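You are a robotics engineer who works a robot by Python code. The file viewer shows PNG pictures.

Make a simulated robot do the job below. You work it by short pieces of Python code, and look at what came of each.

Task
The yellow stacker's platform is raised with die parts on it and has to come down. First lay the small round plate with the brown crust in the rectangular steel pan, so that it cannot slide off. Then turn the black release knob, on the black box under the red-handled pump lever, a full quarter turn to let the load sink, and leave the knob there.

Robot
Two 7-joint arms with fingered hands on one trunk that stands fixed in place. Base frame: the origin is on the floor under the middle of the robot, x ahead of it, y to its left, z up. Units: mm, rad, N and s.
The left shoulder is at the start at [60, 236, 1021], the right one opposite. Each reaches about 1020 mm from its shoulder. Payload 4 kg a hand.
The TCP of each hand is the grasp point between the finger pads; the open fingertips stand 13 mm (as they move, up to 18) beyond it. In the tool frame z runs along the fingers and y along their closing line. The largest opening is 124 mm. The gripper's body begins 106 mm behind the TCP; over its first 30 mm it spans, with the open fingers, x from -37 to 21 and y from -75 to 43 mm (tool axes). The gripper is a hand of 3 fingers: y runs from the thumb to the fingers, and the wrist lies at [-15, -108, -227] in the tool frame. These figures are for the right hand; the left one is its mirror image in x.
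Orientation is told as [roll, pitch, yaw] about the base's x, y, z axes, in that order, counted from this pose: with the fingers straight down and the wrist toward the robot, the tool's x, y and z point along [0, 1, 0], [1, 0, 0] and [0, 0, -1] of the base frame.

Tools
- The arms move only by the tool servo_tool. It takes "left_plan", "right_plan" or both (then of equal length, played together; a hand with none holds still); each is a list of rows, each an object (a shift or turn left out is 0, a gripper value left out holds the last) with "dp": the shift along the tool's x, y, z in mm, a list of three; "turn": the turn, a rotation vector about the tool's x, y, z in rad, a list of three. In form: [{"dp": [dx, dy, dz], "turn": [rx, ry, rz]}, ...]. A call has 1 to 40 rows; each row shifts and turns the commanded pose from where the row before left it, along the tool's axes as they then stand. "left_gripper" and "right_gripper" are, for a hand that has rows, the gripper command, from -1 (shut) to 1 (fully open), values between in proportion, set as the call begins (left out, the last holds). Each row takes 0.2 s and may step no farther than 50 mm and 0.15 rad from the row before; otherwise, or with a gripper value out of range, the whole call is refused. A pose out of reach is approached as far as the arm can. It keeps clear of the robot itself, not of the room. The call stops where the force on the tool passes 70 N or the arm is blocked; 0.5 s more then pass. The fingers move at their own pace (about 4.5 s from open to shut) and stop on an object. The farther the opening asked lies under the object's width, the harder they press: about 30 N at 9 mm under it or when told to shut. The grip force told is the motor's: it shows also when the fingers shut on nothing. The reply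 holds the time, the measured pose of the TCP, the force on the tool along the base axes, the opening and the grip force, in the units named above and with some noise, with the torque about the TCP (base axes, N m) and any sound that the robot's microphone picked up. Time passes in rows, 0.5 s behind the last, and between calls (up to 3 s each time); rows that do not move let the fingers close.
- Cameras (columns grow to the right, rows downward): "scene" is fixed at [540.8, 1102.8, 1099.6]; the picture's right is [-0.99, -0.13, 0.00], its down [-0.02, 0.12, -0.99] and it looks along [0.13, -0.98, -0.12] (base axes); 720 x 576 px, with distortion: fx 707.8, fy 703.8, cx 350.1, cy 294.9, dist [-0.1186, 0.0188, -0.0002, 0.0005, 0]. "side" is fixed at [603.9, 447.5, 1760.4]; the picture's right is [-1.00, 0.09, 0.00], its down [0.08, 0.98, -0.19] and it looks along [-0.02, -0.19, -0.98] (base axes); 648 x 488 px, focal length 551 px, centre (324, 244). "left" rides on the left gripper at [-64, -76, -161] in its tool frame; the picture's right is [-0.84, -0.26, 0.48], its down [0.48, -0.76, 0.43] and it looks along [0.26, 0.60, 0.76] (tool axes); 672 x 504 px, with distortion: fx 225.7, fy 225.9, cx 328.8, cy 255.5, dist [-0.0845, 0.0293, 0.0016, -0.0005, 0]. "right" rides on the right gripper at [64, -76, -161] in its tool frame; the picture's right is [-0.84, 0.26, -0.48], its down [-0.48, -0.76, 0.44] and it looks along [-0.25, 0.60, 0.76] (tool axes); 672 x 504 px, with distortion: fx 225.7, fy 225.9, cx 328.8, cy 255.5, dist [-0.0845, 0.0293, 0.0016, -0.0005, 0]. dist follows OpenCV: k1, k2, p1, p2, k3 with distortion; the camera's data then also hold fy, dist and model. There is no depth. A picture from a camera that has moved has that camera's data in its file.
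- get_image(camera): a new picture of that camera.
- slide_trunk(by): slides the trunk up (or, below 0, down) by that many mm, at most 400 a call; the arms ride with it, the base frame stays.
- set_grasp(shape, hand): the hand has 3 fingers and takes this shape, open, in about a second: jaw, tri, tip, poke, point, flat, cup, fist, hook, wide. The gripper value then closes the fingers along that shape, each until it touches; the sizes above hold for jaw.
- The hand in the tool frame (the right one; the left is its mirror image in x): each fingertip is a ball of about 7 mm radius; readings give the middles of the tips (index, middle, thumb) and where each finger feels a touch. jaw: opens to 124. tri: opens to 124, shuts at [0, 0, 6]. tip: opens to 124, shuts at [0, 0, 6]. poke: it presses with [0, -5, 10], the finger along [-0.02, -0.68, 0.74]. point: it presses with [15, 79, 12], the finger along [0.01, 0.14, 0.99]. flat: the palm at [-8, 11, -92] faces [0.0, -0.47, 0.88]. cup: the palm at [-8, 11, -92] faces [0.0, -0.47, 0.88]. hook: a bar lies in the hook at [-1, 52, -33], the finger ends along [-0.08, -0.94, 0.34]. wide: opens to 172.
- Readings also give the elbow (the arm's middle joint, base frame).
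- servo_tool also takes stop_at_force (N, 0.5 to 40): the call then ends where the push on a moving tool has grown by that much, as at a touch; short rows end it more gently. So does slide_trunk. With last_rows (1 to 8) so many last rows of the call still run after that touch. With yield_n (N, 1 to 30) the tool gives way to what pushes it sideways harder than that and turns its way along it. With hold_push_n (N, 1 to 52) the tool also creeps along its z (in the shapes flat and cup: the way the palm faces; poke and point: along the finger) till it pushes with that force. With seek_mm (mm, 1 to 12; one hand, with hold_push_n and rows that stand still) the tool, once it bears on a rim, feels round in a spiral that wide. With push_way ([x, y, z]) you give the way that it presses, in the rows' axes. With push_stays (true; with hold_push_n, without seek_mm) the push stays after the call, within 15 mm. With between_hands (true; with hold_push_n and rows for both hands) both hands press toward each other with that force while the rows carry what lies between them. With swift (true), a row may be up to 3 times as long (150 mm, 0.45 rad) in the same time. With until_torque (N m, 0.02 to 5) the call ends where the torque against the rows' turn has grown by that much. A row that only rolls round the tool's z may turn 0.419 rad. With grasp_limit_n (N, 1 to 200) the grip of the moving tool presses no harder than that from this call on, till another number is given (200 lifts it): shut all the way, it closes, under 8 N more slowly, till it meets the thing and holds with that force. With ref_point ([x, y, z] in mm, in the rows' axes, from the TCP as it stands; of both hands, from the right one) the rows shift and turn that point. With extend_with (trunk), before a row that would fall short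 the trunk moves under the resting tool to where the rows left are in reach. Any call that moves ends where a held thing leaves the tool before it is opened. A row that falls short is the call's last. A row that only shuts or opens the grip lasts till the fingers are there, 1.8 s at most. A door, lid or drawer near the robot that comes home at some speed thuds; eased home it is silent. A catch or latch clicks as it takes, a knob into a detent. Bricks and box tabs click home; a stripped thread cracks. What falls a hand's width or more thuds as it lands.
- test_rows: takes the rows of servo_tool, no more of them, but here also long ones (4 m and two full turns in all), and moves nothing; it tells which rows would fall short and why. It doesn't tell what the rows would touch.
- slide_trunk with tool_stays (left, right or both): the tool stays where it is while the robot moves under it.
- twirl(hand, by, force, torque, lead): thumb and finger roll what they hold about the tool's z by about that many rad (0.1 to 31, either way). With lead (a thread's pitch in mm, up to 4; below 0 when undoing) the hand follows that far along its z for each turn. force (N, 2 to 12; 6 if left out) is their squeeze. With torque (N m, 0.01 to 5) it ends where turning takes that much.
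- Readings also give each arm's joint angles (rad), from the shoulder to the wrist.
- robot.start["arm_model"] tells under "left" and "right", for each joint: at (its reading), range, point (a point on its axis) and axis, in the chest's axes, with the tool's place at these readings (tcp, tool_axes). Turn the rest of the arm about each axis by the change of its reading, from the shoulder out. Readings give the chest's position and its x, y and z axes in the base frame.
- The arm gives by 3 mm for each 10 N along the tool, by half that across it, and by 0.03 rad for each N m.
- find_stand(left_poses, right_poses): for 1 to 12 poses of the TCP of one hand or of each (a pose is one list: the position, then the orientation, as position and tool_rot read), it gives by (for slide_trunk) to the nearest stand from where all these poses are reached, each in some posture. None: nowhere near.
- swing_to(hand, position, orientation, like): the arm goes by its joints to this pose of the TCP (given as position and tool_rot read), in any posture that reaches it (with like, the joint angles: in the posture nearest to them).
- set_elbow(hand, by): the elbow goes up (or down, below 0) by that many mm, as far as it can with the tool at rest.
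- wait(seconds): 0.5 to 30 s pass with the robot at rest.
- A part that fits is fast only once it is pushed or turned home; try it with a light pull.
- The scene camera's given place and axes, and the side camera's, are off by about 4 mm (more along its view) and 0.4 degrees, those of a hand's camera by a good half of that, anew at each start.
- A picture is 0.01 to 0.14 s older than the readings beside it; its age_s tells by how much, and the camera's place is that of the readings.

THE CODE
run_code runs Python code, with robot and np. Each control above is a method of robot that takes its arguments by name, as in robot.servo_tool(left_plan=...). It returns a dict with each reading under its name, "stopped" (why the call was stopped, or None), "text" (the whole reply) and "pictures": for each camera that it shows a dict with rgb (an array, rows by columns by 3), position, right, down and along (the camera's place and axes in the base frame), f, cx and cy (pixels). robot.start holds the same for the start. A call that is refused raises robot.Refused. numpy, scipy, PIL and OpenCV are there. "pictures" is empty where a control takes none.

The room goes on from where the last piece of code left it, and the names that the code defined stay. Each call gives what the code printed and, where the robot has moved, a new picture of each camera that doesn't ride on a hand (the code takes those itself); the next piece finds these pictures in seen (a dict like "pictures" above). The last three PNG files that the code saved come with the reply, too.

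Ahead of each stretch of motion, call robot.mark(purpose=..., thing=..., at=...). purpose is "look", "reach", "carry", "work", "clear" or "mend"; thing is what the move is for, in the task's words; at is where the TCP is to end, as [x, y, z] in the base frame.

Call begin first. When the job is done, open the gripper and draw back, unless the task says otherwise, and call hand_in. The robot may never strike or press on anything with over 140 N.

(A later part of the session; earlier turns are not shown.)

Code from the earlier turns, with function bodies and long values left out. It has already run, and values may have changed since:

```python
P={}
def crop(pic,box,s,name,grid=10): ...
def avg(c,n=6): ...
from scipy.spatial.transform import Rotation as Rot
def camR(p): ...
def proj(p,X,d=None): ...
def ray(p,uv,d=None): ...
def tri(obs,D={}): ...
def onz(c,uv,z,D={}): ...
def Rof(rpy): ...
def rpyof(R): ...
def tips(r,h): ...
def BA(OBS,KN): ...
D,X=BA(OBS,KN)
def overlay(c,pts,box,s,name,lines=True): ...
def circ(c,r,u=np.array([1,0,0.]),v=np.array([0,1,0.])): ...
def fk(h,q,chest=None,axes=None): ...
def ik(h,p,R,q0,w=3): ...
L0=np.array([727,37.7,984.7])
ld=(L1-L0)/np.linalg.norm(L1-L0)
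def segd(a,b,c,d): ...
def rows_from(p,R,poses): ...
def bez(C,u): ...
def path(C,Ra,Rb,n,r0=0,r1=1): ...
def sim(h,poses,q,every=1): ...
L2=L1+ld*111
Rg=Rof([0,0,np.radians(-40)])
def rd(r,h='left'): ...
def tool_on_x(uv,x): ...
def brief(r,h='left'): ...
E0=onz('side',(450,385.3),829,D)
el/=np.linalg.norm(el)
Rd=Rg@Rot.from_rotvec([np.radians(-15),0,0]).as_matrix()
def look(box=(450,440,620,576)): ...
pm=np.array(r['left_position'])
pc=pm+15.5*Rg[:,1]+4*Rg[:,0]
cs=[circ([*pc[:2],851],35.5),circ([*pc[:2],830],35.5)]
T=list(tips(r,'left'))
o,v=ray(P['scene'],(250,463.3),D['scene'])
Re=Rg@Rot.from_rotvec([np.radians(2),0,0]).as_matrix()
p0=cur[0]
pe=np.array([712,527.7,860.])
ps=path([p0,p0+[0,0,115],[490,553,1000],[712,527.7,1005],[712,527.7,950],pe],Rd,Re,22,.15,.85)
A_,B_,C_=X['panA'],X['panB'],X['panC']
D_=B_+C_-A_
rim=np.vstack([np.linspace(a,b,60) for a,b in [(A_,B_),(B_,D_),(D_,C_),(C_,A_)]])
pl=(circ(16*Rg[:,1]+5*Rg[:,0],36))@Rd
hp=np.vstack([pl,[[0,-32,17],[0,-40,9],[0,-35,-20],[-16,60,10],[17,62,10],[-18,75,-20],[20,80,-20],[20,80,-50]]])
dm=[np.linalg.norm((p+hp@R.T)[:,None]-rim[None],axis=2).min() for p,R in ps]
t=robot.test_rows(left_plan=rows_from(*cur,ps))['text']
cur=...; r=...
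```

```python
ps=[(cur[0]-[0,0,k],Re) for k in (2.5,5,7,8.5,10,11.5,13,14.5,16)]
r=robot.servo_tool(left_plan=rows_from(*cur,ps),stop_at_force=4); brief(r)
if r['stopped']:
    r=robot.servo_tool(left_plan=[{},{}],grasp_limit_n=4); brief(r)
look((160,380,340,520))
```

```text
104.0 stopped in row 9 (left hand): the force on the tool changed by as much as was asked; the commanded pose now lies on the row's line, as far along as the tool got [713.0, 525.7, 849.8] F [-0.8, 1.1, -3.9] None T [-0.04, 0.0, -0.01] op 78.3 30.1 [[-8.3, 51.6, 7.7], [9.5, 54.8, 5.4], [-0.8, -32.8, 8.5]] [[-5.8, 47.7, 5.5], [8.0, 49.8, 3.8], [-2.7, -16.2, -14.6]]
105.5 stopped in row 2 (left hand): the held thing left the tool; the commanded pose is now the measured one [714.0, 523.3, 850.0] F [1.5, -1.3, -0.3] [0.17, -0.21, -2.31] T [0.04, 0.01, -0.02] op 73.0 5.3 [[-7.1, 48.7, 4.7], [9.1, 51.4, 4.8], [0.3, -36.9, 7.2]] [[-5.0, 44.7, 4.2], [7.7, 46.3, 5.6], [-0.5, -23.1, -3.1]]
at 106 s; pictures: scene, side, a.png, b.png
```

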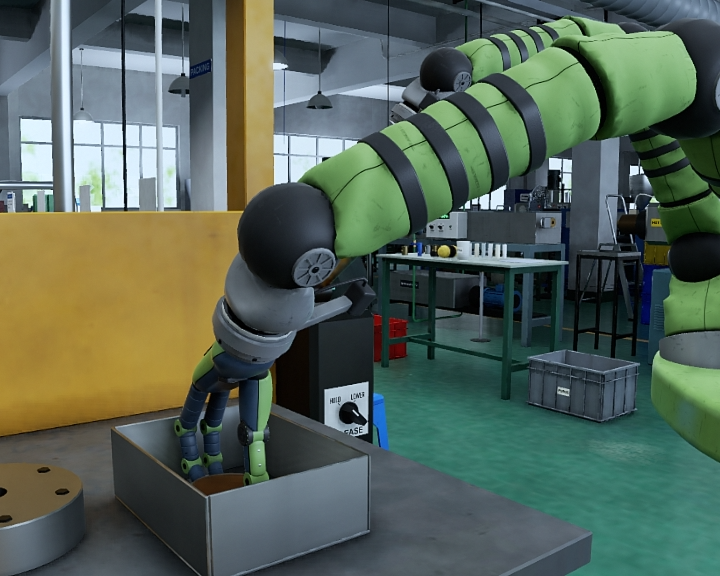

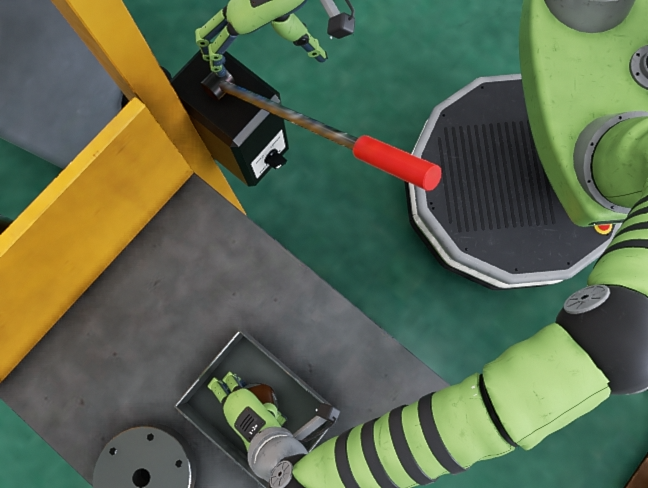

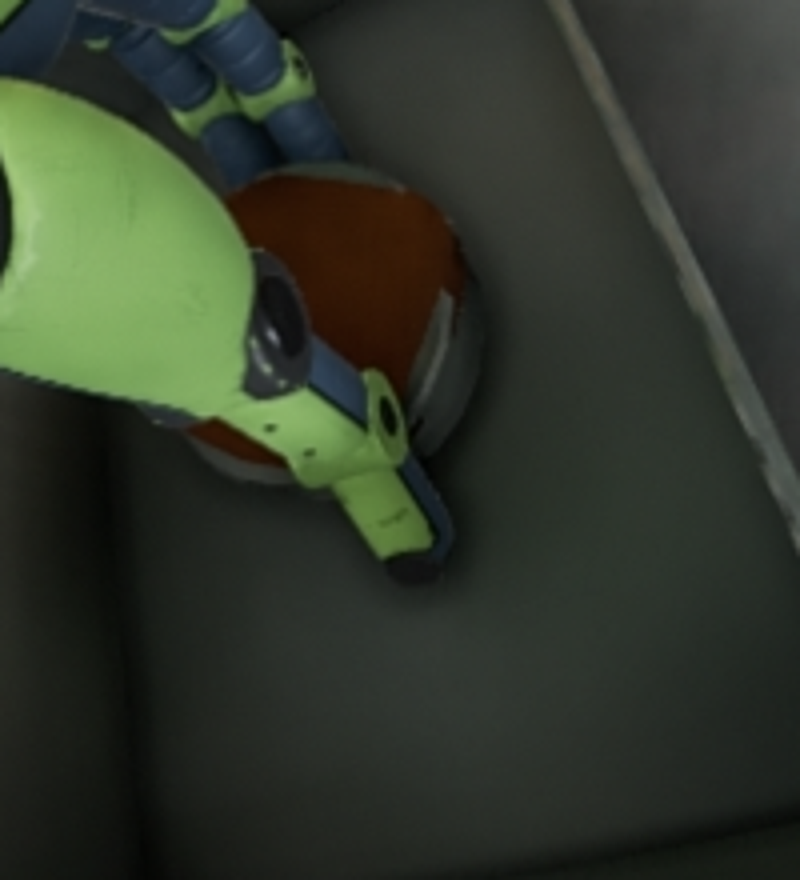

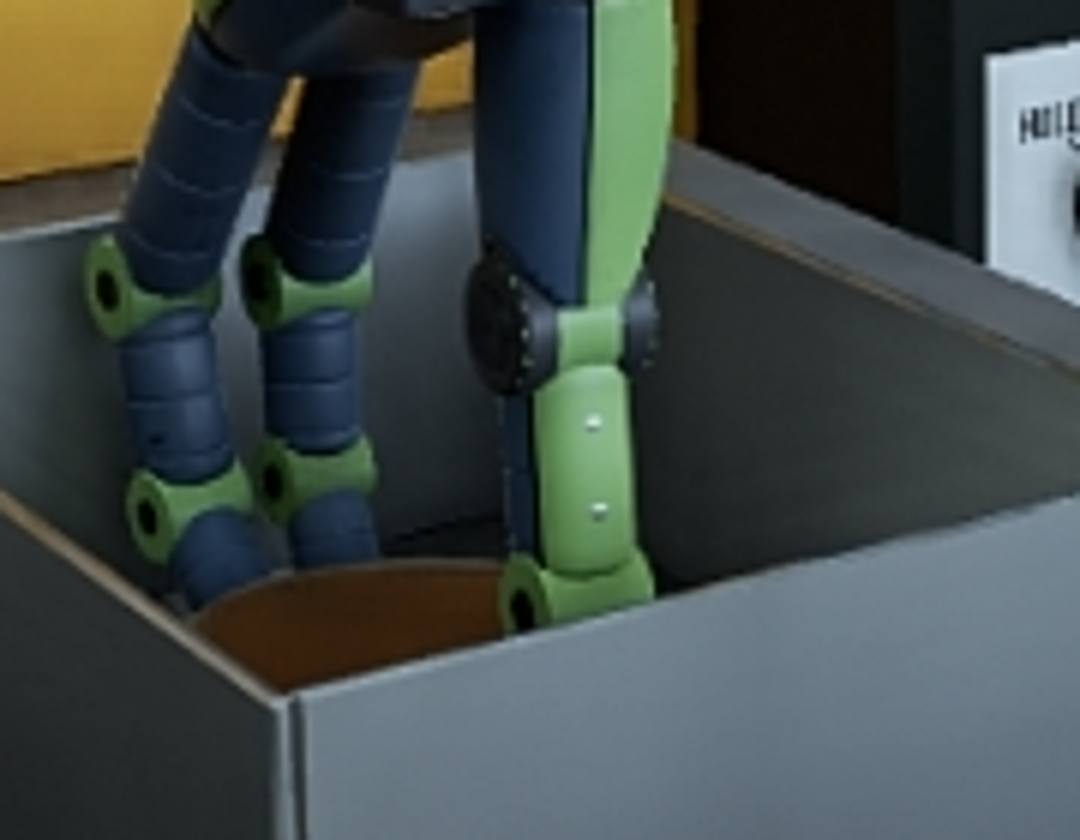

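```python
cur=(np.array(r['left_position']),Rof(r['left_tool_rot'])); rlast=r
nn=np.array([-1,1,0])/2**.5; rt=np.array([-1,-1,0])/2**.5; up=np.array([0,0,1.])
Lc=np.mean([X[k] for k in ['labTL','labTR','labBL','labBR']],0)
def knob(K,ang=-45,hl=17,ht=4.5,d0=6,d1=30.5,rad=16):
    a=np.radians(ang); w=np.sin(a)*rt+np.cos(a)*up; t=np.cos(a)*rt-np.sin(a)*up
    rect=np.array([hl*w+ht*t,hl*w-ht*t,-hl*w-ht*t,-hl*w+ht*t,hl*w+ht*t])
    return [circ(K,rad,rt,up),K+d1*nn+rect,K+d0*nn+rect,np.array([X[k] for k in ['labTL','labTR','labBR','labBL','labTL']])]
overlay('left_1',knob(Lc),(385,95,460,175),10,'a.png')
overlay('scene',knob(Lc),(315,375,380,445),12,'b.png')
overlay('right',knob(Lc),(210,290,270,355),12,'c.png')
def Rk(ang):
    a=np.radians(ang); y=-(np.cos(a)*rt-np.sin(a)*up); z=-nn
    return np.c_[np.cross(y,z),y,z]
Kg=Lc+24*nn; Kp=Lc+75*nn
print(Lc,Kg,Rk(-45))
for h in ['left','right']:
    print(h,robot.find_stand(**{h+'_poses':[[*Kp,*rpyof(Rk(-45))]]+[[*Kg,*rpyof(Rk(a))] for a in (-45,0,55)]})['text'])
qL=np.array(r['left_joint angles']);qR=np.array(r['right_joint angles'])
turn=[(Kg,Rk(a)) for a in range(-45,56,10)]
p0=cur[0]
psL=path([p0,p0+[0,0,150],[620,520,1030],[470,380,930],[520,240,800],Kp],cur[1],Rk(-45),28,.2,.95)
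print('left');q=sim('left',psL,qL,3);sim('left',turn,q,3)
print(robot.test_rows(left_plan=rows_from(*cur,psL+turn))['text'])
cR=(np.array(r['right_position']),Rof(r['right_tool_rot']))
psR=path([cR[0],[530,40,1050],[500,120,850],[560,205,801],Kp],cR[1],Rk(-45),22,.1,.95)
print('right');q=sim('right',psR,qR,3);sim('right',turn,q,3)
print(robot.test_rows(right_plan=rows_from(*cR,psR+turn))['text'])
```

```text
[679.56  85.71 800.79] [662.58 102.68 800.79] [[-0.5   0.5   0.71]
 [-0.5   0.5  -0.71]
 [-0.71 -0.71 -0.  ]]
left by: 0.0
right by: -100.0
left
[714. 523. 862.] [ 0.48  0.75 -0.03  1.12  0.37  0.93 -1.45] e0.0 el [ 327.  458. 1220.] wr [ 648.  600. 1092.] lever 237
[707. 522. 908.] [ 0.45  0.69 -0.04  1.12  0.35  0.99 -1.41] e0.0 el [ 314.  451. 1243.] wr [ 641.  599. 1138.] lever 234
[683. 514. 950.] [ 0.44  0.58 -0.05  1.2   0.34  1.01 -1.39] e0.0 el [ 287.  444. 1276.] wr [ 617.  591. 1181.] lever 239
[640. 490. 969.] [ 0.49  0.48 -0.05  1.35  0.52  1.02 -1.17] e0.0 el [ 253.  449. 1298.] wr [ 569.  609. 1179.] lever 265
[590. 442. 956.] [ 0.56  0.37 -0.05  1.66  0.78  0.91 -1.04] e0.0 el [ 212.  450. 1322.] wr [ 497.  597. 1131.] lever 279
[552. 374. 917.] [ 0.64  0.32 -0.01  2.02  1.19  0.77 -1.1 ] e0.0 el [ 192.  454. 1329.] wr [ 424.  543. 1051.] lever 278
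[542. 297. 867.] [ 0.66  0.42  0.04  2.3   1.82  0.74 -1.37] e0.0 el [ 219.  468. 1305.] wr [375. 457. 966.] lever 268
[561. 226. 826.] [ 0.55  0.63  0.08  2.42  2.4   0.91 -1.53] e0.0 el [ 290.  467. 1252.] wr [362. 360. 902.] lever 232
[596. 172. 805.] [ 0.45  0.82  0.18  2.4   2.78  1.07 -1.49] e0.0 el [ 350.  443. 1204.] wr [376. 275. 871.] lever 195
[627. 139. 801.] [ 0.05  0.87 -0.11  2.33  2.86  1.13 -1.2 ] e0.5 el [ 389.  334. 1227.] wr [405. 238. 866.] lever 126
[663. 103. 801.] [-0.49  1.05 -0.62  2.22  2.86  1.14 -0.69] e10.5 el [ 389.  154. 1233.] wr [446. 213. 869.] lever 128
[663. 103. 801.] [ 0.84  1.36  0.78  2.19  2.77  1.24 -2.55] e0.0 el [346. 513. 977.] wr [426. 187. 814.] lever 205
[663. 103. 801.] [ 0.76  1.38  0.61  2.09  2.42  1.44 -2.75] e0.0 el [365. 491. 972.] wr [432. 192. 758.] lever 205
[663. 103. 801.] [ 0.67  1.38  0.46  1.94  2.11  1.58 -2.97] e0.0 el [382. 470. 979.] wr [456. 217. 714.] lever 205
[663. 103. 801.] [ 0.56  1.34  0.33  1.89  2.09  1.7  -3.  ] e0.0 el [ 403.  442. 1004.] wr [467. 228. 704.] lever 205
every row is in reach
left fingertips at the last pose, as now bent (base frame): [[681.0, 116.0, 843.0], [691.0, 126.0, 836.0], [652.0, 84.0, 768.0]]
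right
[ 636.   54. 1072.] [-0.9   0.58 -0.37  1.53 -0.61  0.77  0.89] e0.0 el [ 227. -166. 1377.] wr [ 530.   39. 1299.] lever 61
[ 596.   55. 1048.] [-0.99  0.55 -0.4   1.67 -0.69  0.74  0.97] e0.0 el [ 205. -167. 1387.] wr [ 490.   49. 1276.] lever 80
[558.  73. 994.] [-1.09  0.65 -0.4   1.75 -0.84  0.77  0.92] e0.0 el [ 199. -118. 1377.] wr [ 448.  110. 1218.] lever 115
[540. 106. 922.] [-1.16  0.87 -0.38  1.72 -0.97  0.81  0.82] e0.0 el [ 204.  -36. 1336.] wr [ 415.  188. 1125.] lever 132
[547. 141. 858.] [-1.19  1.13 -0.35  1.59 -1.08  0.88  0.64] e0.0 el [ 212.   40. 1268.] wr [ 398.  255. 1025.] lever 188
[574. 160. 818.] [-1.19  1.31 -0.36  1.48 -1.19  0.91  0.41] e0.0 el [ 219.   82. 1206.] wr [396. 284. 946.] lever 226
[604. 155. 803.] [-1.19  1.41 -0.4   1.46 -1.33  0.88  0.25] e0.0 el [ 223.   97. 1173.] wr [404. 273. 898.] lever 245
[627. 139. 801.] [-1.17  1.42 -0.43  1.48 -1.39  0.84  0.22] e0.0 el [ 231.   95. 1168.] wr [420. 253. 887.] lever 232
[663. 103. 801.] [-1.12  1.41 -0.49  1.51 -1.46  0.77  0.26] e0.0 el [ 250.   84. 1170.] wr [456. 217. 887.] lever 205
[663. 103. 801.] [-1.22  1.51 -0.6   1.6  -1.78  0.88  1.09] e0.0 el [ 219.  112. 1140.] wr [432. 192. 843.] lever 205
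[663. 103. 801.] [-1.24  1.65 -0.64  1.55 -1.8   1.16  1.63] e0.0 el [ 210.  130. 1087.] wr [426. 187. 787.] lever 205
[663. 103. 801.] [-1.2   1.79 -0.66  1.37 -1.65  1.45  1.99] e0.0 el [ 220.  131. 1028.] wr [441. 202. 735.] lever 205
[663. 103. 801.] [-1.18  1.84 -0.67  1.29 -1.59  1.54  2.09] e0.0 el [ 227.  128. 1010.] wr [450. 211. 721.] lever 205
every row is in reach
right fingertips at the last pose, as now bent (base frame): [[698.0, 130.0, 854.0], [688.0, 120.0, 864.0], [636.0, 71.0, 745.0]]
at 106 s; pictures: scene, side, a.png, b.png, c.png
```

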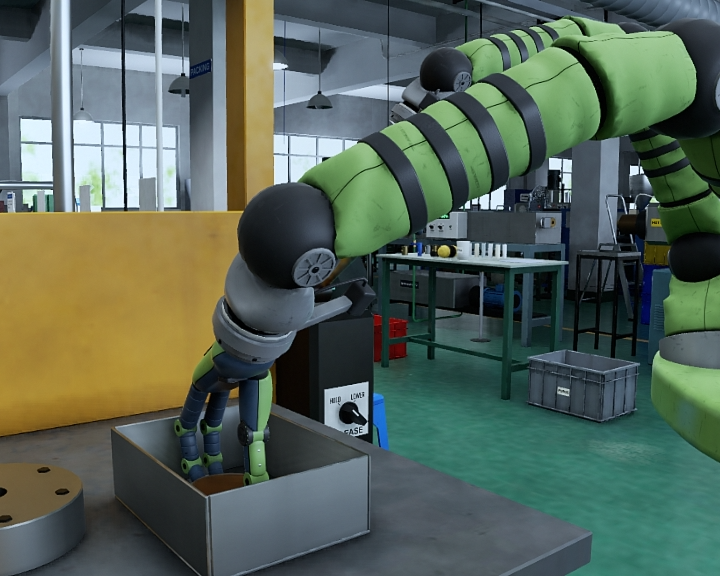

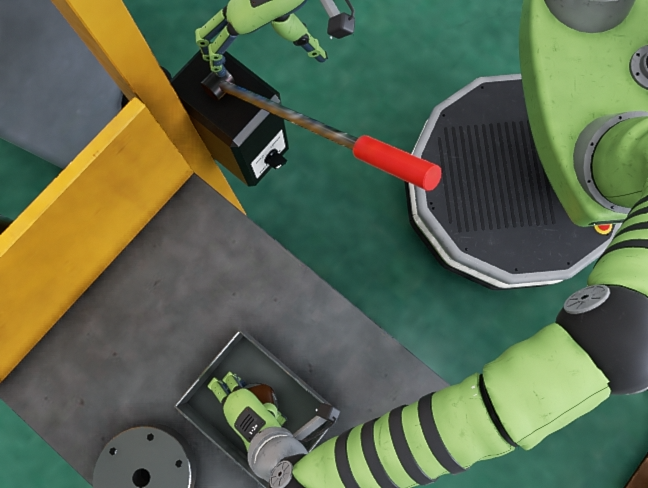

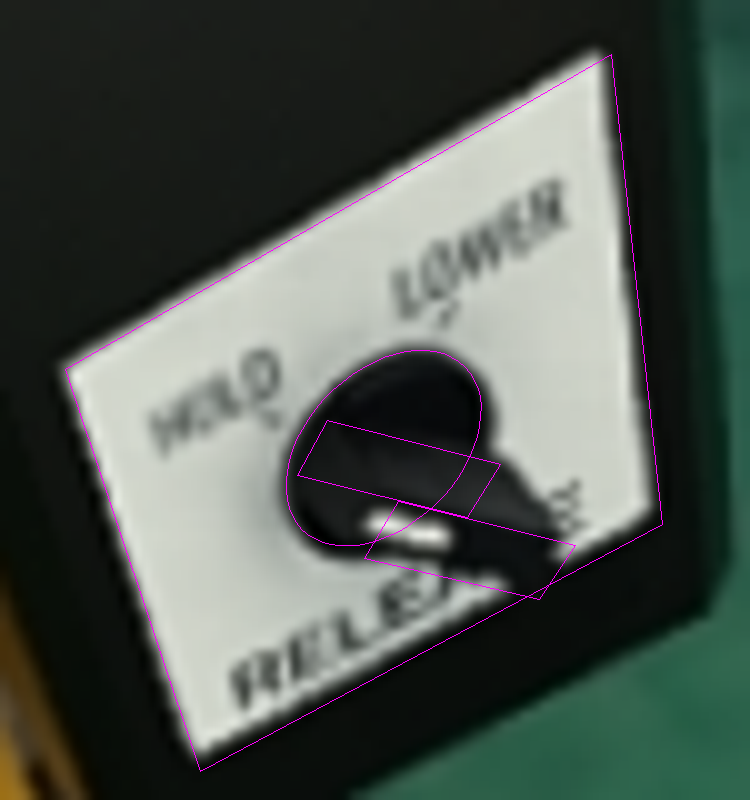

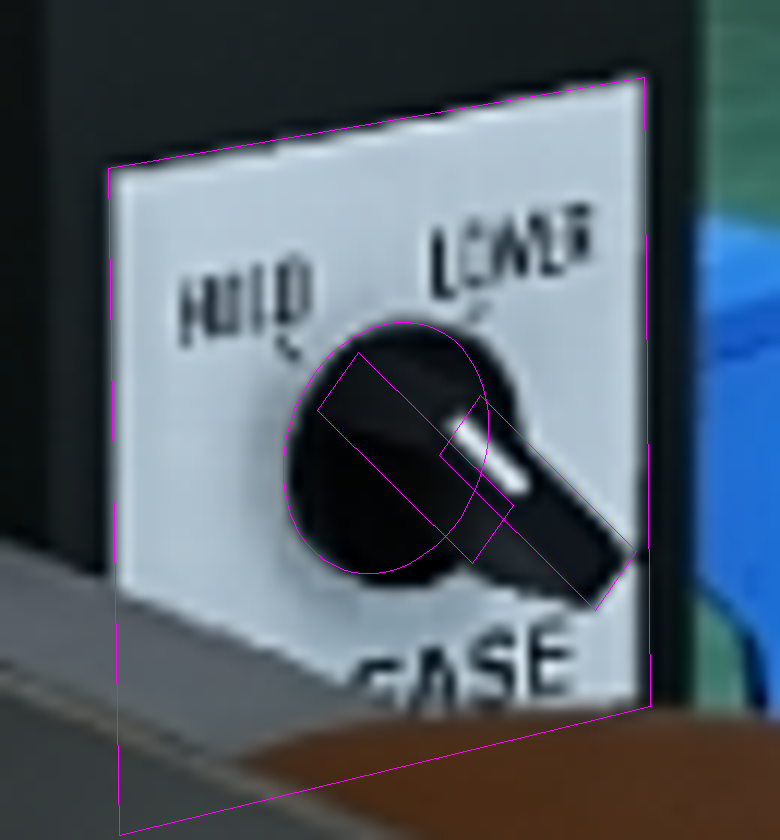

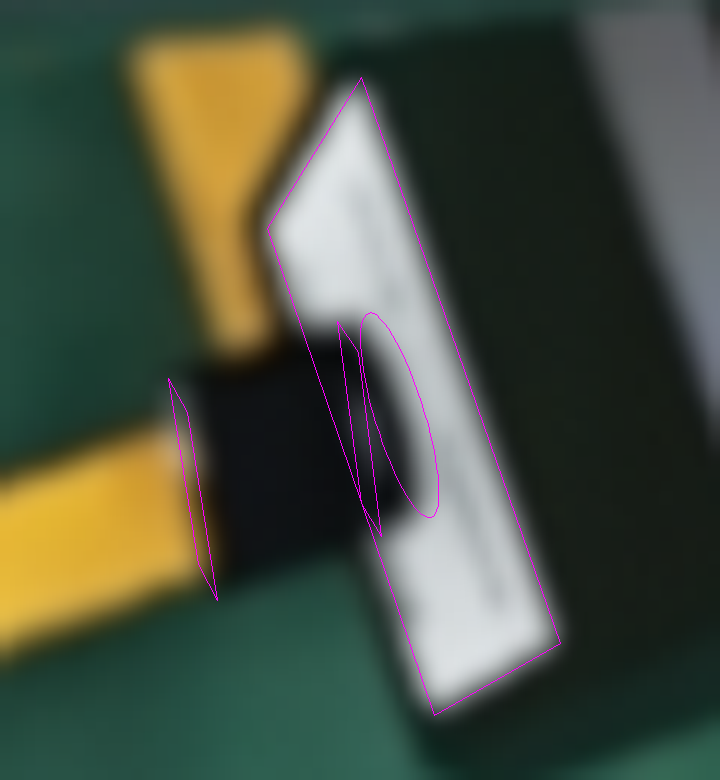

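```python
for nm,p,a in [('pre',Kp,-45)]+[(a,Kg,a) for a in (-45,0,30,45,55)]:
    print(nm,robot.find_stand(right_poses=[[*p,*rpyof(Rk(a))]])['text'])
def handpts(h,op):
    f=op/2+7
    Q=[([8,f,5],8),([-9,f,5],8),([14,f+12,-18],11),([-12,f+14,-18],11),([16,.7*f+26,-47],11),([-14,.7*f+32,-47],11),([15,40,-85],14),([-15,40,-85],14),([0,-f,5],8),([0,-f,-25],11),([0,-.6*f-8,-58],14),([-5,0,-110],32),([-10,-45,-145],45),([-15,-80,-190],50),([-15,-108,-227],52),([64,-76,-161],28)]
    pts=np.array([q[0] for q in Q],float); 
    if h=='left': pts[:,0]*=-1
    return pts,np.array([q[1] for q in Q])
def clear(h,p,R,op):
    pts,rad=handpts(h,op); W=p+pts@R.T
    t=np.clip((W-L0)@ld,0,np.linalg.norm(L2-L0)); dl=np.linalg.norm(W-L0-np.outer(t,ld),axis=1)-rad-np.where(t>300,17,9)
    Lq=np.c_[(W-Lc)@rt,(W-Lc)@nn,W[:,2]]
    def box(lo,hi): return (np.linalg.norm(np.maximum(np.maximum(lo-Lq,Lq-hi),0),axis=1)-rad).min()
    return np.round([dl.min(),box(np.array([-62,-170,740]),np.array([62,0,962])),box(np.array([-600,-80,800]),np.array([-116,500,832])),box(np.array([-17,0,784]),np.array([17,31,818]))])
Kp=Lc+66*nn
psR=path([cR[0],[590,0,1060],[490,70,960],[530,200,810],Kp+45*nn,Kp],cR[1],Rk(-45),22,.1,.9)
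for i,(p,R) in enumerate([cR]+psR): print(p.round(),clear('right',p,R,max(40,124-4.5*i)))
print(robot.test_rows(right_plan=rows_from(*cR,psR+turn))['text'])
print(max(np.linalg.norm(w['dp']) for w in rows_from(*cR,psR)),max(np.linalg.norm(w['turn']) for w in rows_from(*cR,psR)))
q=sim('right',psR,qR,3)
```

```text
pre by: 0.0
-45 by: 0.0
0 by: 0.0
30 by: 0.0
45 by: -100.0
55 by: -200.0
[ 646.   54. 1074.] [ 40.  99. 252. 247.]
[ 640.   49. 1072.] [ 36.  97. 255. 244.]
[ 631.   44. 1069.] [ 32.  93. 257. 240.]
[ 620.   40. 1062.] [ 29.  87. 257. 233.]
[ 608.   38. 1053.] [ 25.  77. 255. 223.]
[ 594.   40. 1040.] [ 15.  63. 249. 209.]
[ 580.   46. 1023.] [ 11.  47. 238. 191.]
[ 567.   56. 1003.] [ 16.  35. 223. 170.]
[556.  69. 979.] [ 27.  37. 202. 147.]
[549.  84. 954.] [ 47.  55. 178. 126.]
[545. 100. 928.] [ 57.  73. 155. 107.]
[545. 116. 902.] [ 78.  88. 132.  94.]
[548. 130. 879.] [105.  99. 110.  84.]
[555. 142. 857.] [134. 105.  87.  80.]
[565. 150. 840.] [162. 107.  72.  77.]
[576. 154. 826.] [186. 105.  64.  74.]
[587. 156. 815.] [204.  99.  61.  68.]
[598. 154. 809.] [210.  91.  60.  60.]
[608. 150. 804.] [207.  82.  63.  52.]
[617. 145. 802.] [203.  73.  65.  43.]
[624. 140. 801.] [199.  65.  64.  34.]
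[629. 136. 801.] [195.  58.  64.  27.]
[633. 132. 801.] [192.  53.  64.  22.]
every row is in reach
right fingertips at the last pose, as now bent (base frame): [[698.0, 130.0, 854.0], [688.0, 120.0, 863.0], [636.0, 71.0, 745.0]]
30.969494091808862 0.15432687247771862
[ 640.   49. 1072.] [-0.89  0.58 -0.37  1.52 -0.61  0.77  0.88] e0.0 el [ 229. -168. 1377.] wr [ 533.   35. 1300.] lever 63
[ 608.   38. 1053.] [-0.95  0.53 -0.4   1.66 -0.68  0.73  0.93] e0.0 el [ 209. -176. 1387.] wr [ 501.   32. 1281.] lever 85
[ 567.   56. 1003.] [-1.07  0.63 -0.41  1.74 -0.85  0.78  0.87] e0.0 el [ 202. -129. 1379.] wr [ 457.   96. 1225.] lever 114
[545. 100. 928.] [-1.16  0.87 -0.38  1.72 -0.99  0.83  0.78] e0.0 el [ 206.  -38. 1337.] wr [ 418.  187. 1127.] lever 129
[555. 142. 857.] [-1.19  1.15 -0.35  1.57 -1.1   0.89  0.58] e0.0 el [ 215.   45. 1261.] wr [ 401.  259. 1017.] lever 190
[587. 156. 815.] [-1.19  1.34 -0.37  1.47 -1.24  0.91  0.35] e0.0 el [ 223.   85. 1197.] wr [402. 279. 933.] lever 229
[617. 145. 802.] [-1.18  1.41 -0.42  1.49 -1.38  0.86  0.22] e0.0 el [ 226.   97. 1170.] wr [410. 259. 889.] lever 237
[633. 132. 801.] [-1.16  1.41 -0.44  1.49 -1.41  0.83  0.23] e0.0 el [ 235.   93. 1169.] wr [426. 247. 887.] lever 227
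at 106 s; pictures: scene, side
```

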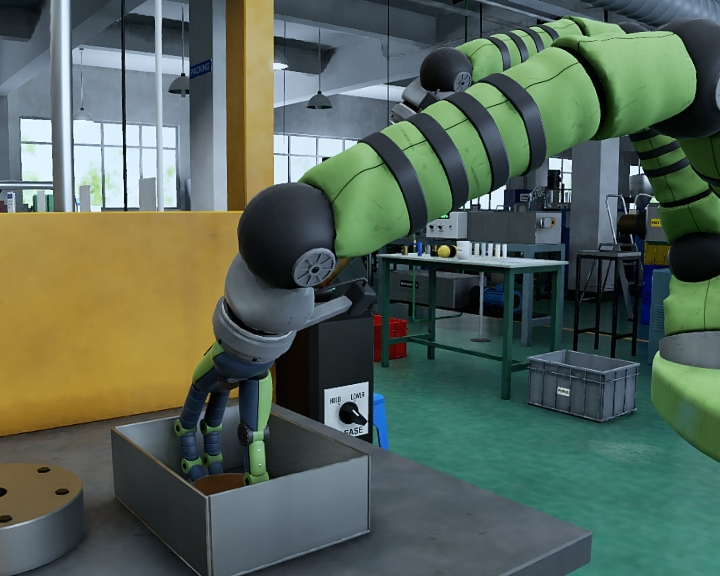

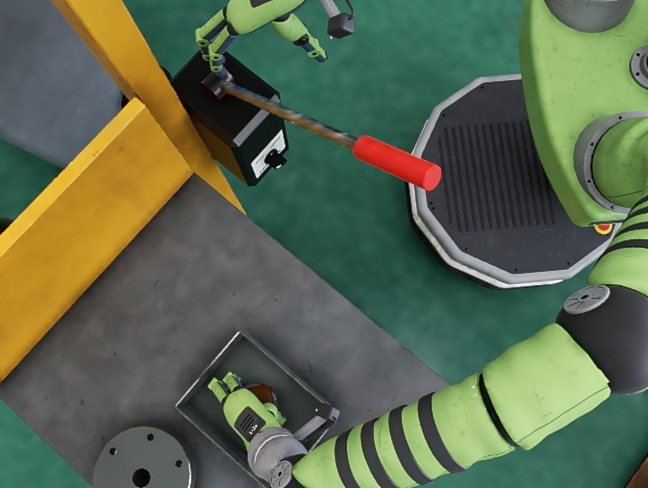

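```python
psR=path([cR[0],[550,-30,1065],[440,10,940],[510,180,800],Kp+45*nn,Kp],cR[1],Rk(-45),25,.12,.92)
print(np.array([np.r_[p.round(),clear('right',p,R,max(40,124-4.5*i))] for i,(p,R) in enumerate([cR]+psR)])[::2])
print(max(np.linalg.norm(w['dp']) for w in rows_from(*cR,psR)),max(np.linalg.norm(w['turn']) for w in rows_from(*cR,psR)))
print(robot.test_rows(right_plan=rows_from(*cR,psR+[(Kg,Rk(a)) for a in range(-45,96,10)]))['text'])
q=sim('right',psR,qR,3);q=sim('right',turn,q,3)
p0=cur[0]; pH=np.array([540,570,1040.])
psL=path([p0,p0+[0,0,130],p0+[-20,5,180],pH],cur[1],Rof([0,0,np.radians(-15)]),12,.4,1)
q=sim('left',psL,qL,2)
```

```text
[[ 646.   54. 1074.   40.   99.  252.  247.]
 [ 626.   39. 1070.   36.   95.  262.  242.]
 [ 596.   24. 1058.   46.   83.  271.  231.]
 [ 564.   18. 1033.   49.   60.  270.  211.]
 [ 535.   25.  997.   59.   51.  253.  180.]
 [ 517.   47.  952.   78.   54.  220.  144.]
 [ 515.   78.  905.  105.   84.  179.  112.]
 [ 527.  110.  863.  131.  100.  134.   87.]
 [ 550.  134.  832.  169.  106.   96.   76.]
 [ 576.  146.  813.  201.   99.   74.   68.]
 [ 601.  148.  804.  212.   85.   66.   54.]
 [ 619.  142.  801.  202.   70.   66.   39.]
 [ 630.  135.  801.  195.   57.   64.   26.]]
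28.215600319922427 0.13601691266033497
every row is in reach
right fingertips at the last pose, as now bent (base frame): [[667.0, 99.0, 871.0], [655.0, 87.0, 870.0], [668.0, 104.0, 733.0]]
[ 637.   47. 1073.] [-0.89  0.57 -0.37  1.53 -0.61  0.77  0.88] e0.0 el [ 227. -171. 1378.] wr [ 530.   33. 1300.] lever 67
[ 596.   24. 1058.] [-0.96  0.47 -0.42  1.73 -0.69  0.71  0.98] e0.0 el [ 196. -195. 1394.] wr [ 489.    9. 1285.] lever 104
[ 548.   20. 1017.] [-1.07  0.49 -0.44  1.87 -0.86  0.72  0.98] e0.0 el [ 180. -178. 1398.] wr [ 441.   40. 1243.] lever 144
[517.  47. 952.] [-1.17  0.66 -0.42  1.92 -1.    0.75  0.96] e0.0 el [ 183. -105. 1378.] wr [ 401.  111. 1165.] lever 171
[519.  94. 883.] [-1.21  0.94 -0.38  1.8  -1.09  0.81  0.83] e0.0 el [ 197.   -9. 1321.] wr [ 383.  195. 1069.] lever 184
[550. 134. 832.] [-1.2   1.19 -0.35  1.61 -1.18  0.88  0.6 ] e0.0 el [ 214.   57. 1246.] wr [388. 255. 982.] lever 216
[589. 148. 808.] [-1.18  1.35 -0.37  1.49 -1.28  0.9   0.36] e0.0 el [ 225.   86. 1193.] wr [401. 271. 921.] lever 234
[619. 142. 801.] [-1.17  1.41 -0.41  1.49 -1.4   0.87  0.23] e0.0 el [ 230.   94. 1171.] wr [412. 257. 888.] lever 236
[633. 132. 801.] [-1.15  1.41 -0.43  1.49 -1.42  0.84  0.23] e0.0 el [ 238.   91. 1170.] wr [426. 247. 887.] lever 227
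[663. 103. 801.] [-1.11  1.4  -0.47  1.51 -1.48  0.79  0.26] e0.0 el [ 254.   81. 1171.] wr [456. 217. 887.] lever 205
[663. 103. 801.] [-1.2   1.5  -0.57  1.6  -1.8   0.91  1.08] e0.0 el [ 224.  109. 1142.] wr [432. 192. 843.] lever 205
[663. 103. 801.] [-1.22  1.64 -0.61  1.55 -1.82  1.19  1.62] e0.0 el [ 217.  126. 1091.] wr [426. 187. 787.] lever 205
[663. 103. 801.] [-1.19  1.78 -0.64  1.37 -1.68  1.47  1.99] e0.0 el [ 226.  129. 1032.] wr [441. 202. 735.] lever 205
[663. 103. 801.] [-1.16  1.83 -0.64  1.29 -1.62  1.56  2.09] e0.0 el [ 233.  126. 1013.] wr [450. 211. 721.] lever 205
[714. 523. 867.] [ 0.48  0.75 -0.03  1.11  0.37  0.94 -1.45] e0.0 el [ 326.  457. 1222.] wr [ 648.  600. 1097.] lever 236
[711. 524. 917.] [ 0.45  0.69 -0.05  1.08  0.35  1.02 -1.39] e0.0 el [ 316.  450. 1241.] wr [ 645.  601. 1147.] lever 233
[698. 528. 968.] [ 0.43  0.63 -0.05  1.07  0.33  1.09 -1.36] e0.0 el [ 300.  445. 1263.] wr [ 632.  604. 1199.] lever 239
[ 666.  536. 1007.] [ 0.42  0.48 -0.09  1.22  0.34  1.01 -1.25] e0.0 el [ 259.  437. 1303.] wr [ 587.  602. 1236.] lever 258
[ 615.  550. 1029.] [ 0.42  0.32 -0.13  1.41  0.34  0.91 -1.18] e0.0 el [ 206.  428. 1339.] wr [ 525.  605. 1257.] lever 283
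[ 560.  565. 1038.] [ 0.45  0.18 -0.16  1.57  0.36  0.84 -1.17] e0.0 el [ 157.  418. 1363.] wr [ 462.  610. 1265.] lever 308
[ 540.  570. 1040.] [ 0.47  0.14 -0.17  1.62  0.36  0.83 -1.17] e0.0 el [ 141.  414. 1369.] wr [ 440.  612. 1267.] lever 315
at 106 s; pictures: scene, side
```

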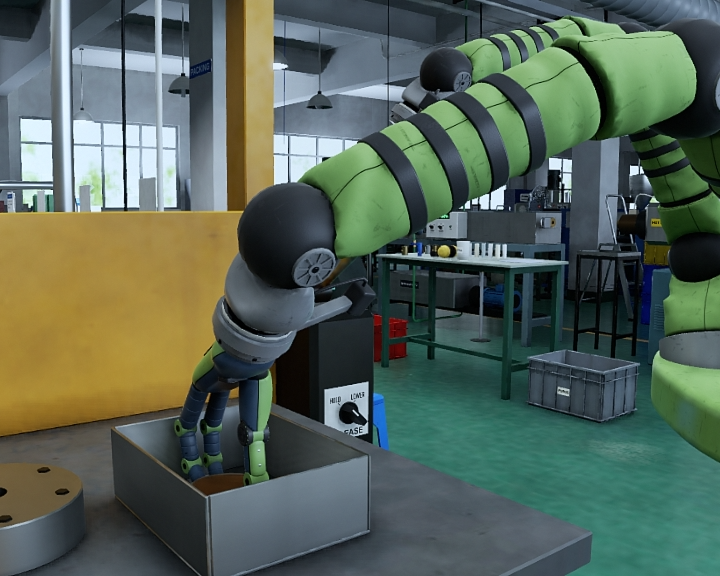

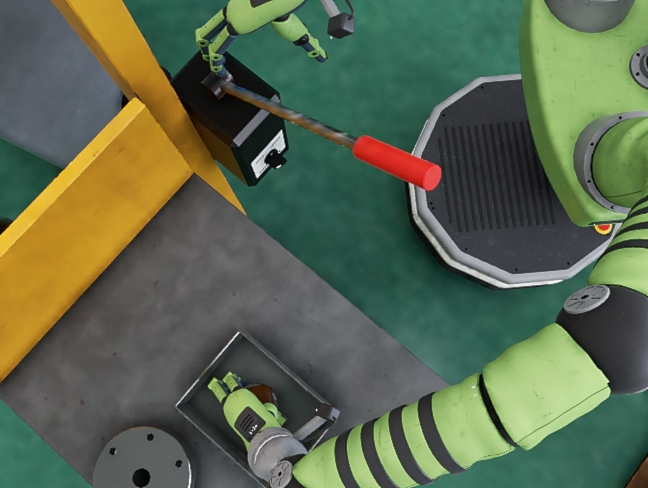

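```python
pH=np.array([500,570,1050.])
psL=[cur]*4+path([p0,p0+[0,0,140],p0+[-20,5,190],pH],cur[1],Rof([0,0,np.radians(-20)]),14,.4,1)
robot.mark(purpose='clear',thing='small round plate with the brown crust',at=pH.tolist())
r=robot.servo_tool(left_plan=rows_from(*cur,psL),left_gripper=104/62-1,grasp_limit_n=200); cur=psL[-1]; rd(r)
P['side_2']=avg('side',2)
overlay('side_2',[np.array([A_,B_,D_,C_,A_])],(160,315,360,488),4,'a.png')
```

```text
stopped None
t: 110.9
left_position: [497.1, 569.7, 1050.5]
left_tool_rot: [0.002, -0.008, -0.35]
left_force: [-1.4, -1.5, -0.1]
left_wrist_torque: [-0.03, -0.04, 0.01]
left_opening: 106.7
left_grasp_force: 0.1
left_shape: jaw
left_fingertips: [[-8.3, 58.7, 4.5], [9.4, 59.9, 4.0], [0.4, -59.8, 4.0]]
left_joint angles: [0.546, 0.058, -0.14, 1.677, 0.405, 0.906, -1.318]
left_elbow: [110.5, 406.6, 1378.9]
left joints allow a turn about the tool's z of: [1.745, -0.698]
trunk travel left (down, up): [-384.0, 206.0]
chest position: [2.0, 0.3, 1021.0]
chest axes: [[1.0, -0.0001, -0.0014], [0.0001, 1.0, -0.0013], [0.0014, 0.0013, 1.0]]
at 111 s; pictures: scene, side, a.png
```

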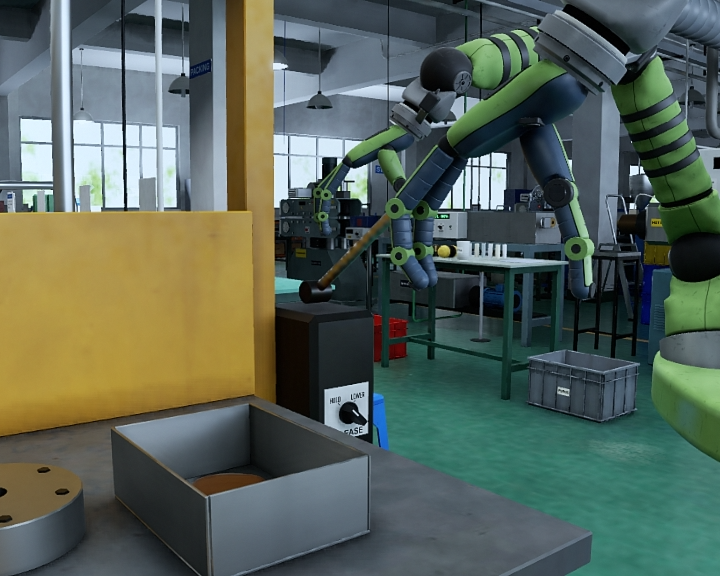

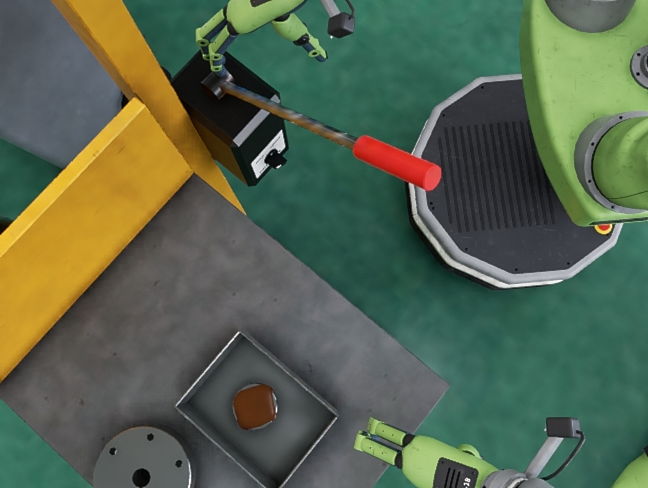

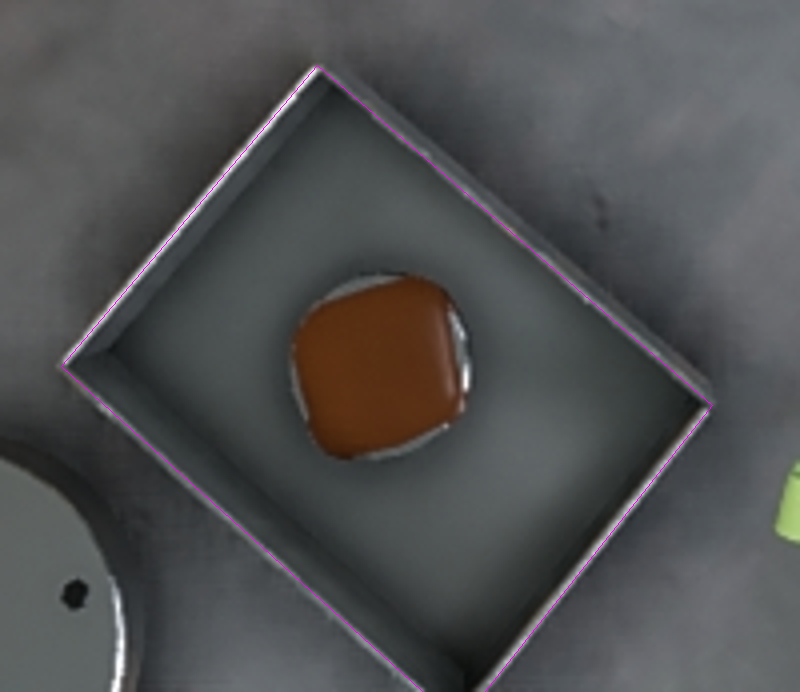

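```python
cR=(np.array([646.1,54.2,1074.6]),Rof(r['right_tool_rot'])); print(r['right_position'],r['right_tool_rot'])
psR=path([cR[0],[550,-30,1065],[440,10,940],[510,180,800],Kp+45*nn,Kp],cR[1],Rk(-45),25,.12,.92)
robot.mark(purpose='reach',thing='black release knob',at=Kg.round().tolist())
r=robot.servo_tool(right_plan=rows_from(*cR,psR),right_gripper=38/62-1); cR=psR[-1]; rd(r,'right')
print(Kp,rpyof(Rk(-45)))
P['right_2']=avg('right',3);P['scene_2']=avg('scene',3);P['side_2']=avg('side',3)
T=list(tips(r,'right'))
overlay('right_2',knob(Lc)+T,(220,240,400,400),5,'a.png')
overlay('scene_2',knob(Lc)+T,(310,350,450,460),6,'b.png')
overlay('side_2',knob(Lc)+T,(235,110,345,220),8,'c.png')
```

```text
[646.2, 54.2, 1074.6] [-0.002, 0.003, -0.001]
stopped None
t: 117.1
right_position: [632.6, 131.0, 803.0]
right_tool_rot: [-1.569, 0.784, 0.784]
right_force: [0.0, 0.3, 0.0]
right_wrist_torque: [0.01, 0.01, 0.0]
right_opening: 36.7
right_grasp_force: 0.1
right_shape: jaw
right_fingertips: [[8.2, 25.4, 4.9], [-8.7, 25.8, 5.8], [0.6, -26.2, 7.7]]
right_joint angles: [-1.152, 1.398, -0.426, 1.503, -1.431, 0.845, 0.244]
right_elbow: [235.7, 86.2, 1174.2]
right joints allow a turn about the tool's z of: [2.618, -1.571]
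trunk travel left (down, up): [-384.0, 206.0]
chest position: [1.6, 2.3, 1020.7]
chest axes: [[1.0, 0.0, -0.0014], [0.0, 1.0, -0.0021], [0.0014, 0.0021, 1.0]]
[632.89 132.38 800.79] [-1.57  0.79  0.79]
at 117 s; pictures: scene, side, a.png, b.png, c.png
```

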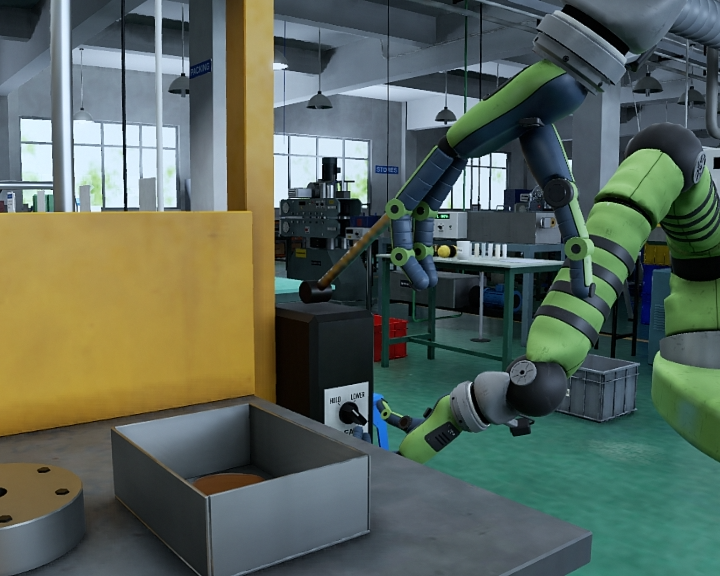

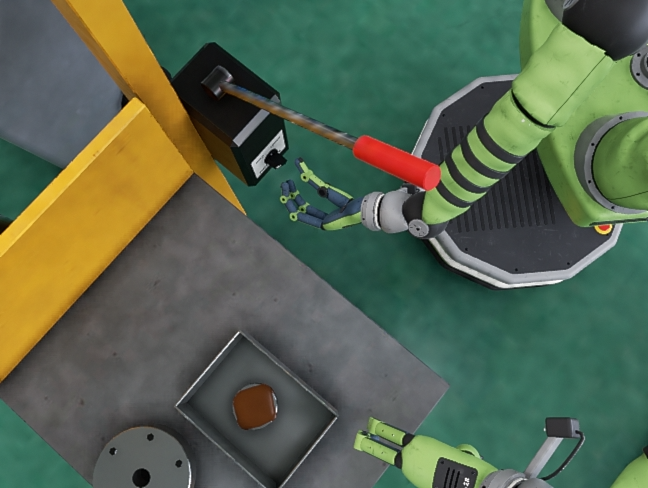

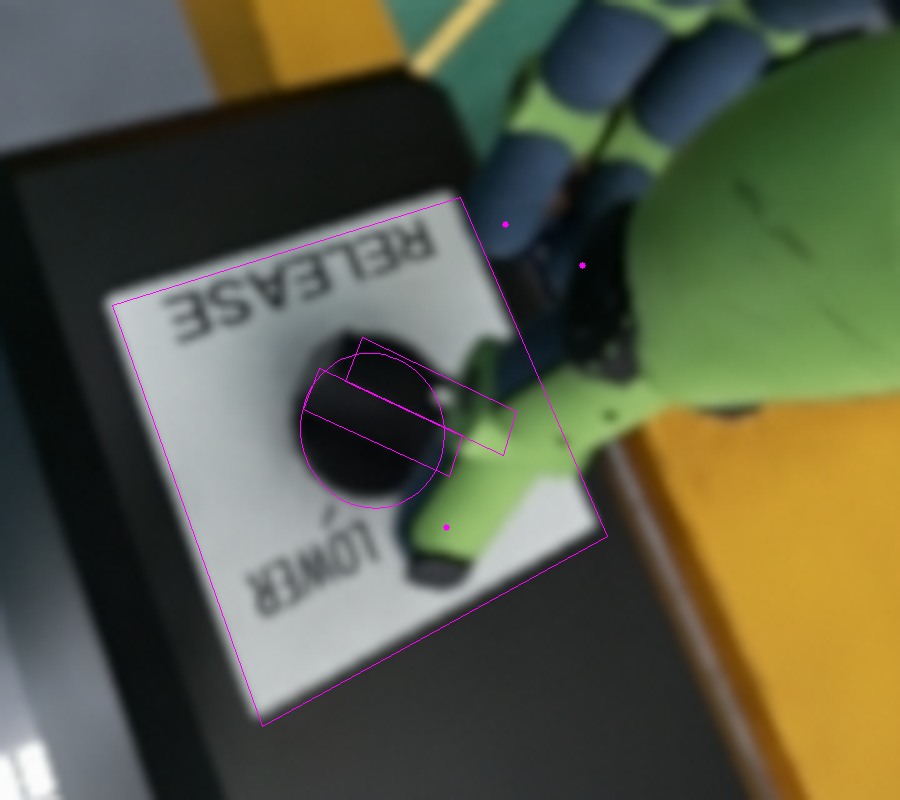

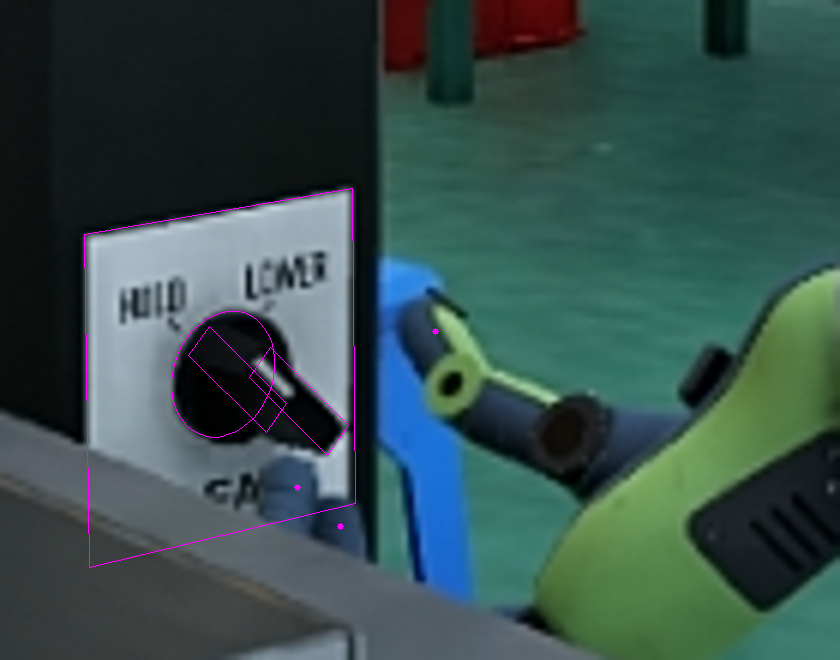

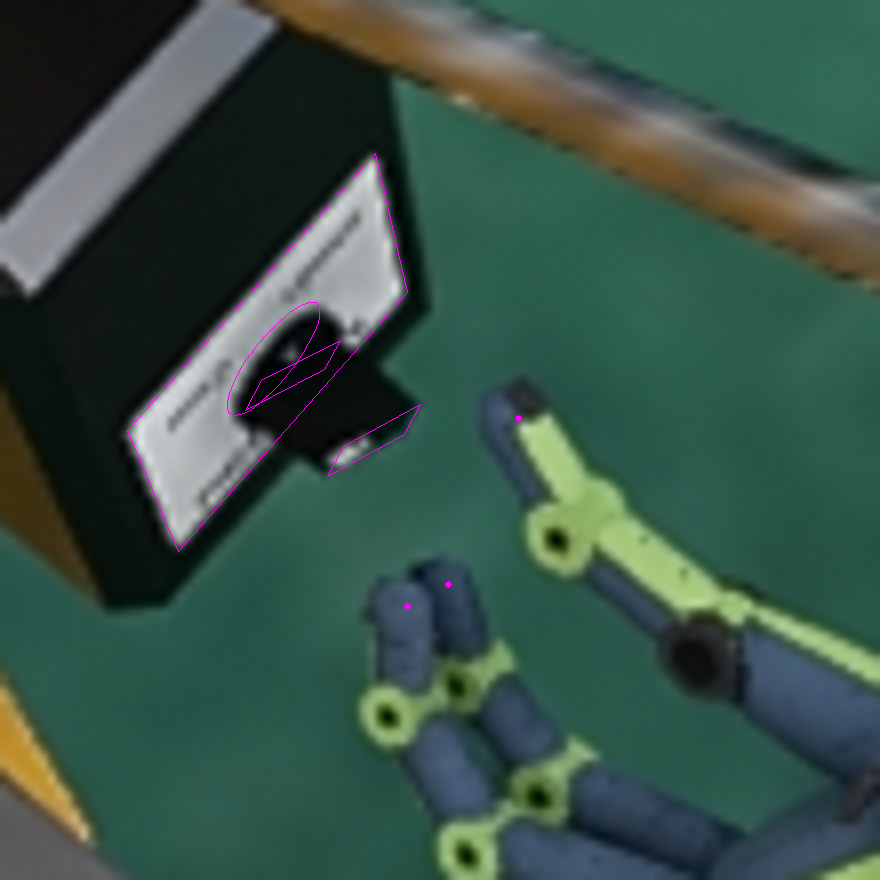

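```python
Kg=Lc+26.5*nn+[0.3,0.6,-1.8]
ps=path([cR[0],Kg],Rk(-45),Rk(-45),5)
r=robot.servo_tool(right_plan=rows_from(*cR,ps),right_gripper=28/62-1); cR=ps[-1]; brief(r,'right')
if np.linalg.norm(r['right_force'])<4:
    r=robot.servo_tool(right_plan=[{}],right_gripper=-1); brief(r,'right')
print(Rk(-45).T@(Lc-r['right_position']))
def lookk(ang=None):
    P['right_2']=avg('right',1);P['scene_2']=avg('scene',1);P['side_2']=avg('side',1)
    K=[] if ang is None else knob(Lc,ang)
    overlay('right_2',K,(220,220,400,400),4,'a.png')
    overlay('scene_2',K,(300,360,420,470),7,'b.png')
    overlay('side_2',K,(235,110,345,220),7,'c.png')
lookk()
```

```text
118.5 None [659.7, 102.2, 802.0] F [0.5, -0.1, -0.3] None T [-0.04, -0.07, 0.01] op 29.2 0.1 [[8.0, 21.4, 4.2], [-8.4, 20.4, 5.1], [0.5, -22.0, 7.7]] None
120.1 None [659.8, 102.6, 802.5] F [0.6, -0.8, 3.3] [-0.49, -0.11, 0.42] T [0.24, -0.04, 0.25] op 9.5 29.8 [[12.0, 9.4, 4.9], [-9.5, 10.2, 5.3], [-0.1, -11.6, 7.7]] [[11.6, 6.4, 5.8], [-8.9, 6.1, 5.2], [1.9, -4.5, -5.0]]
[-0.22  2.64 25.91]
at 120 s; pictures: scene, side, a.png, b.png, c.png
```

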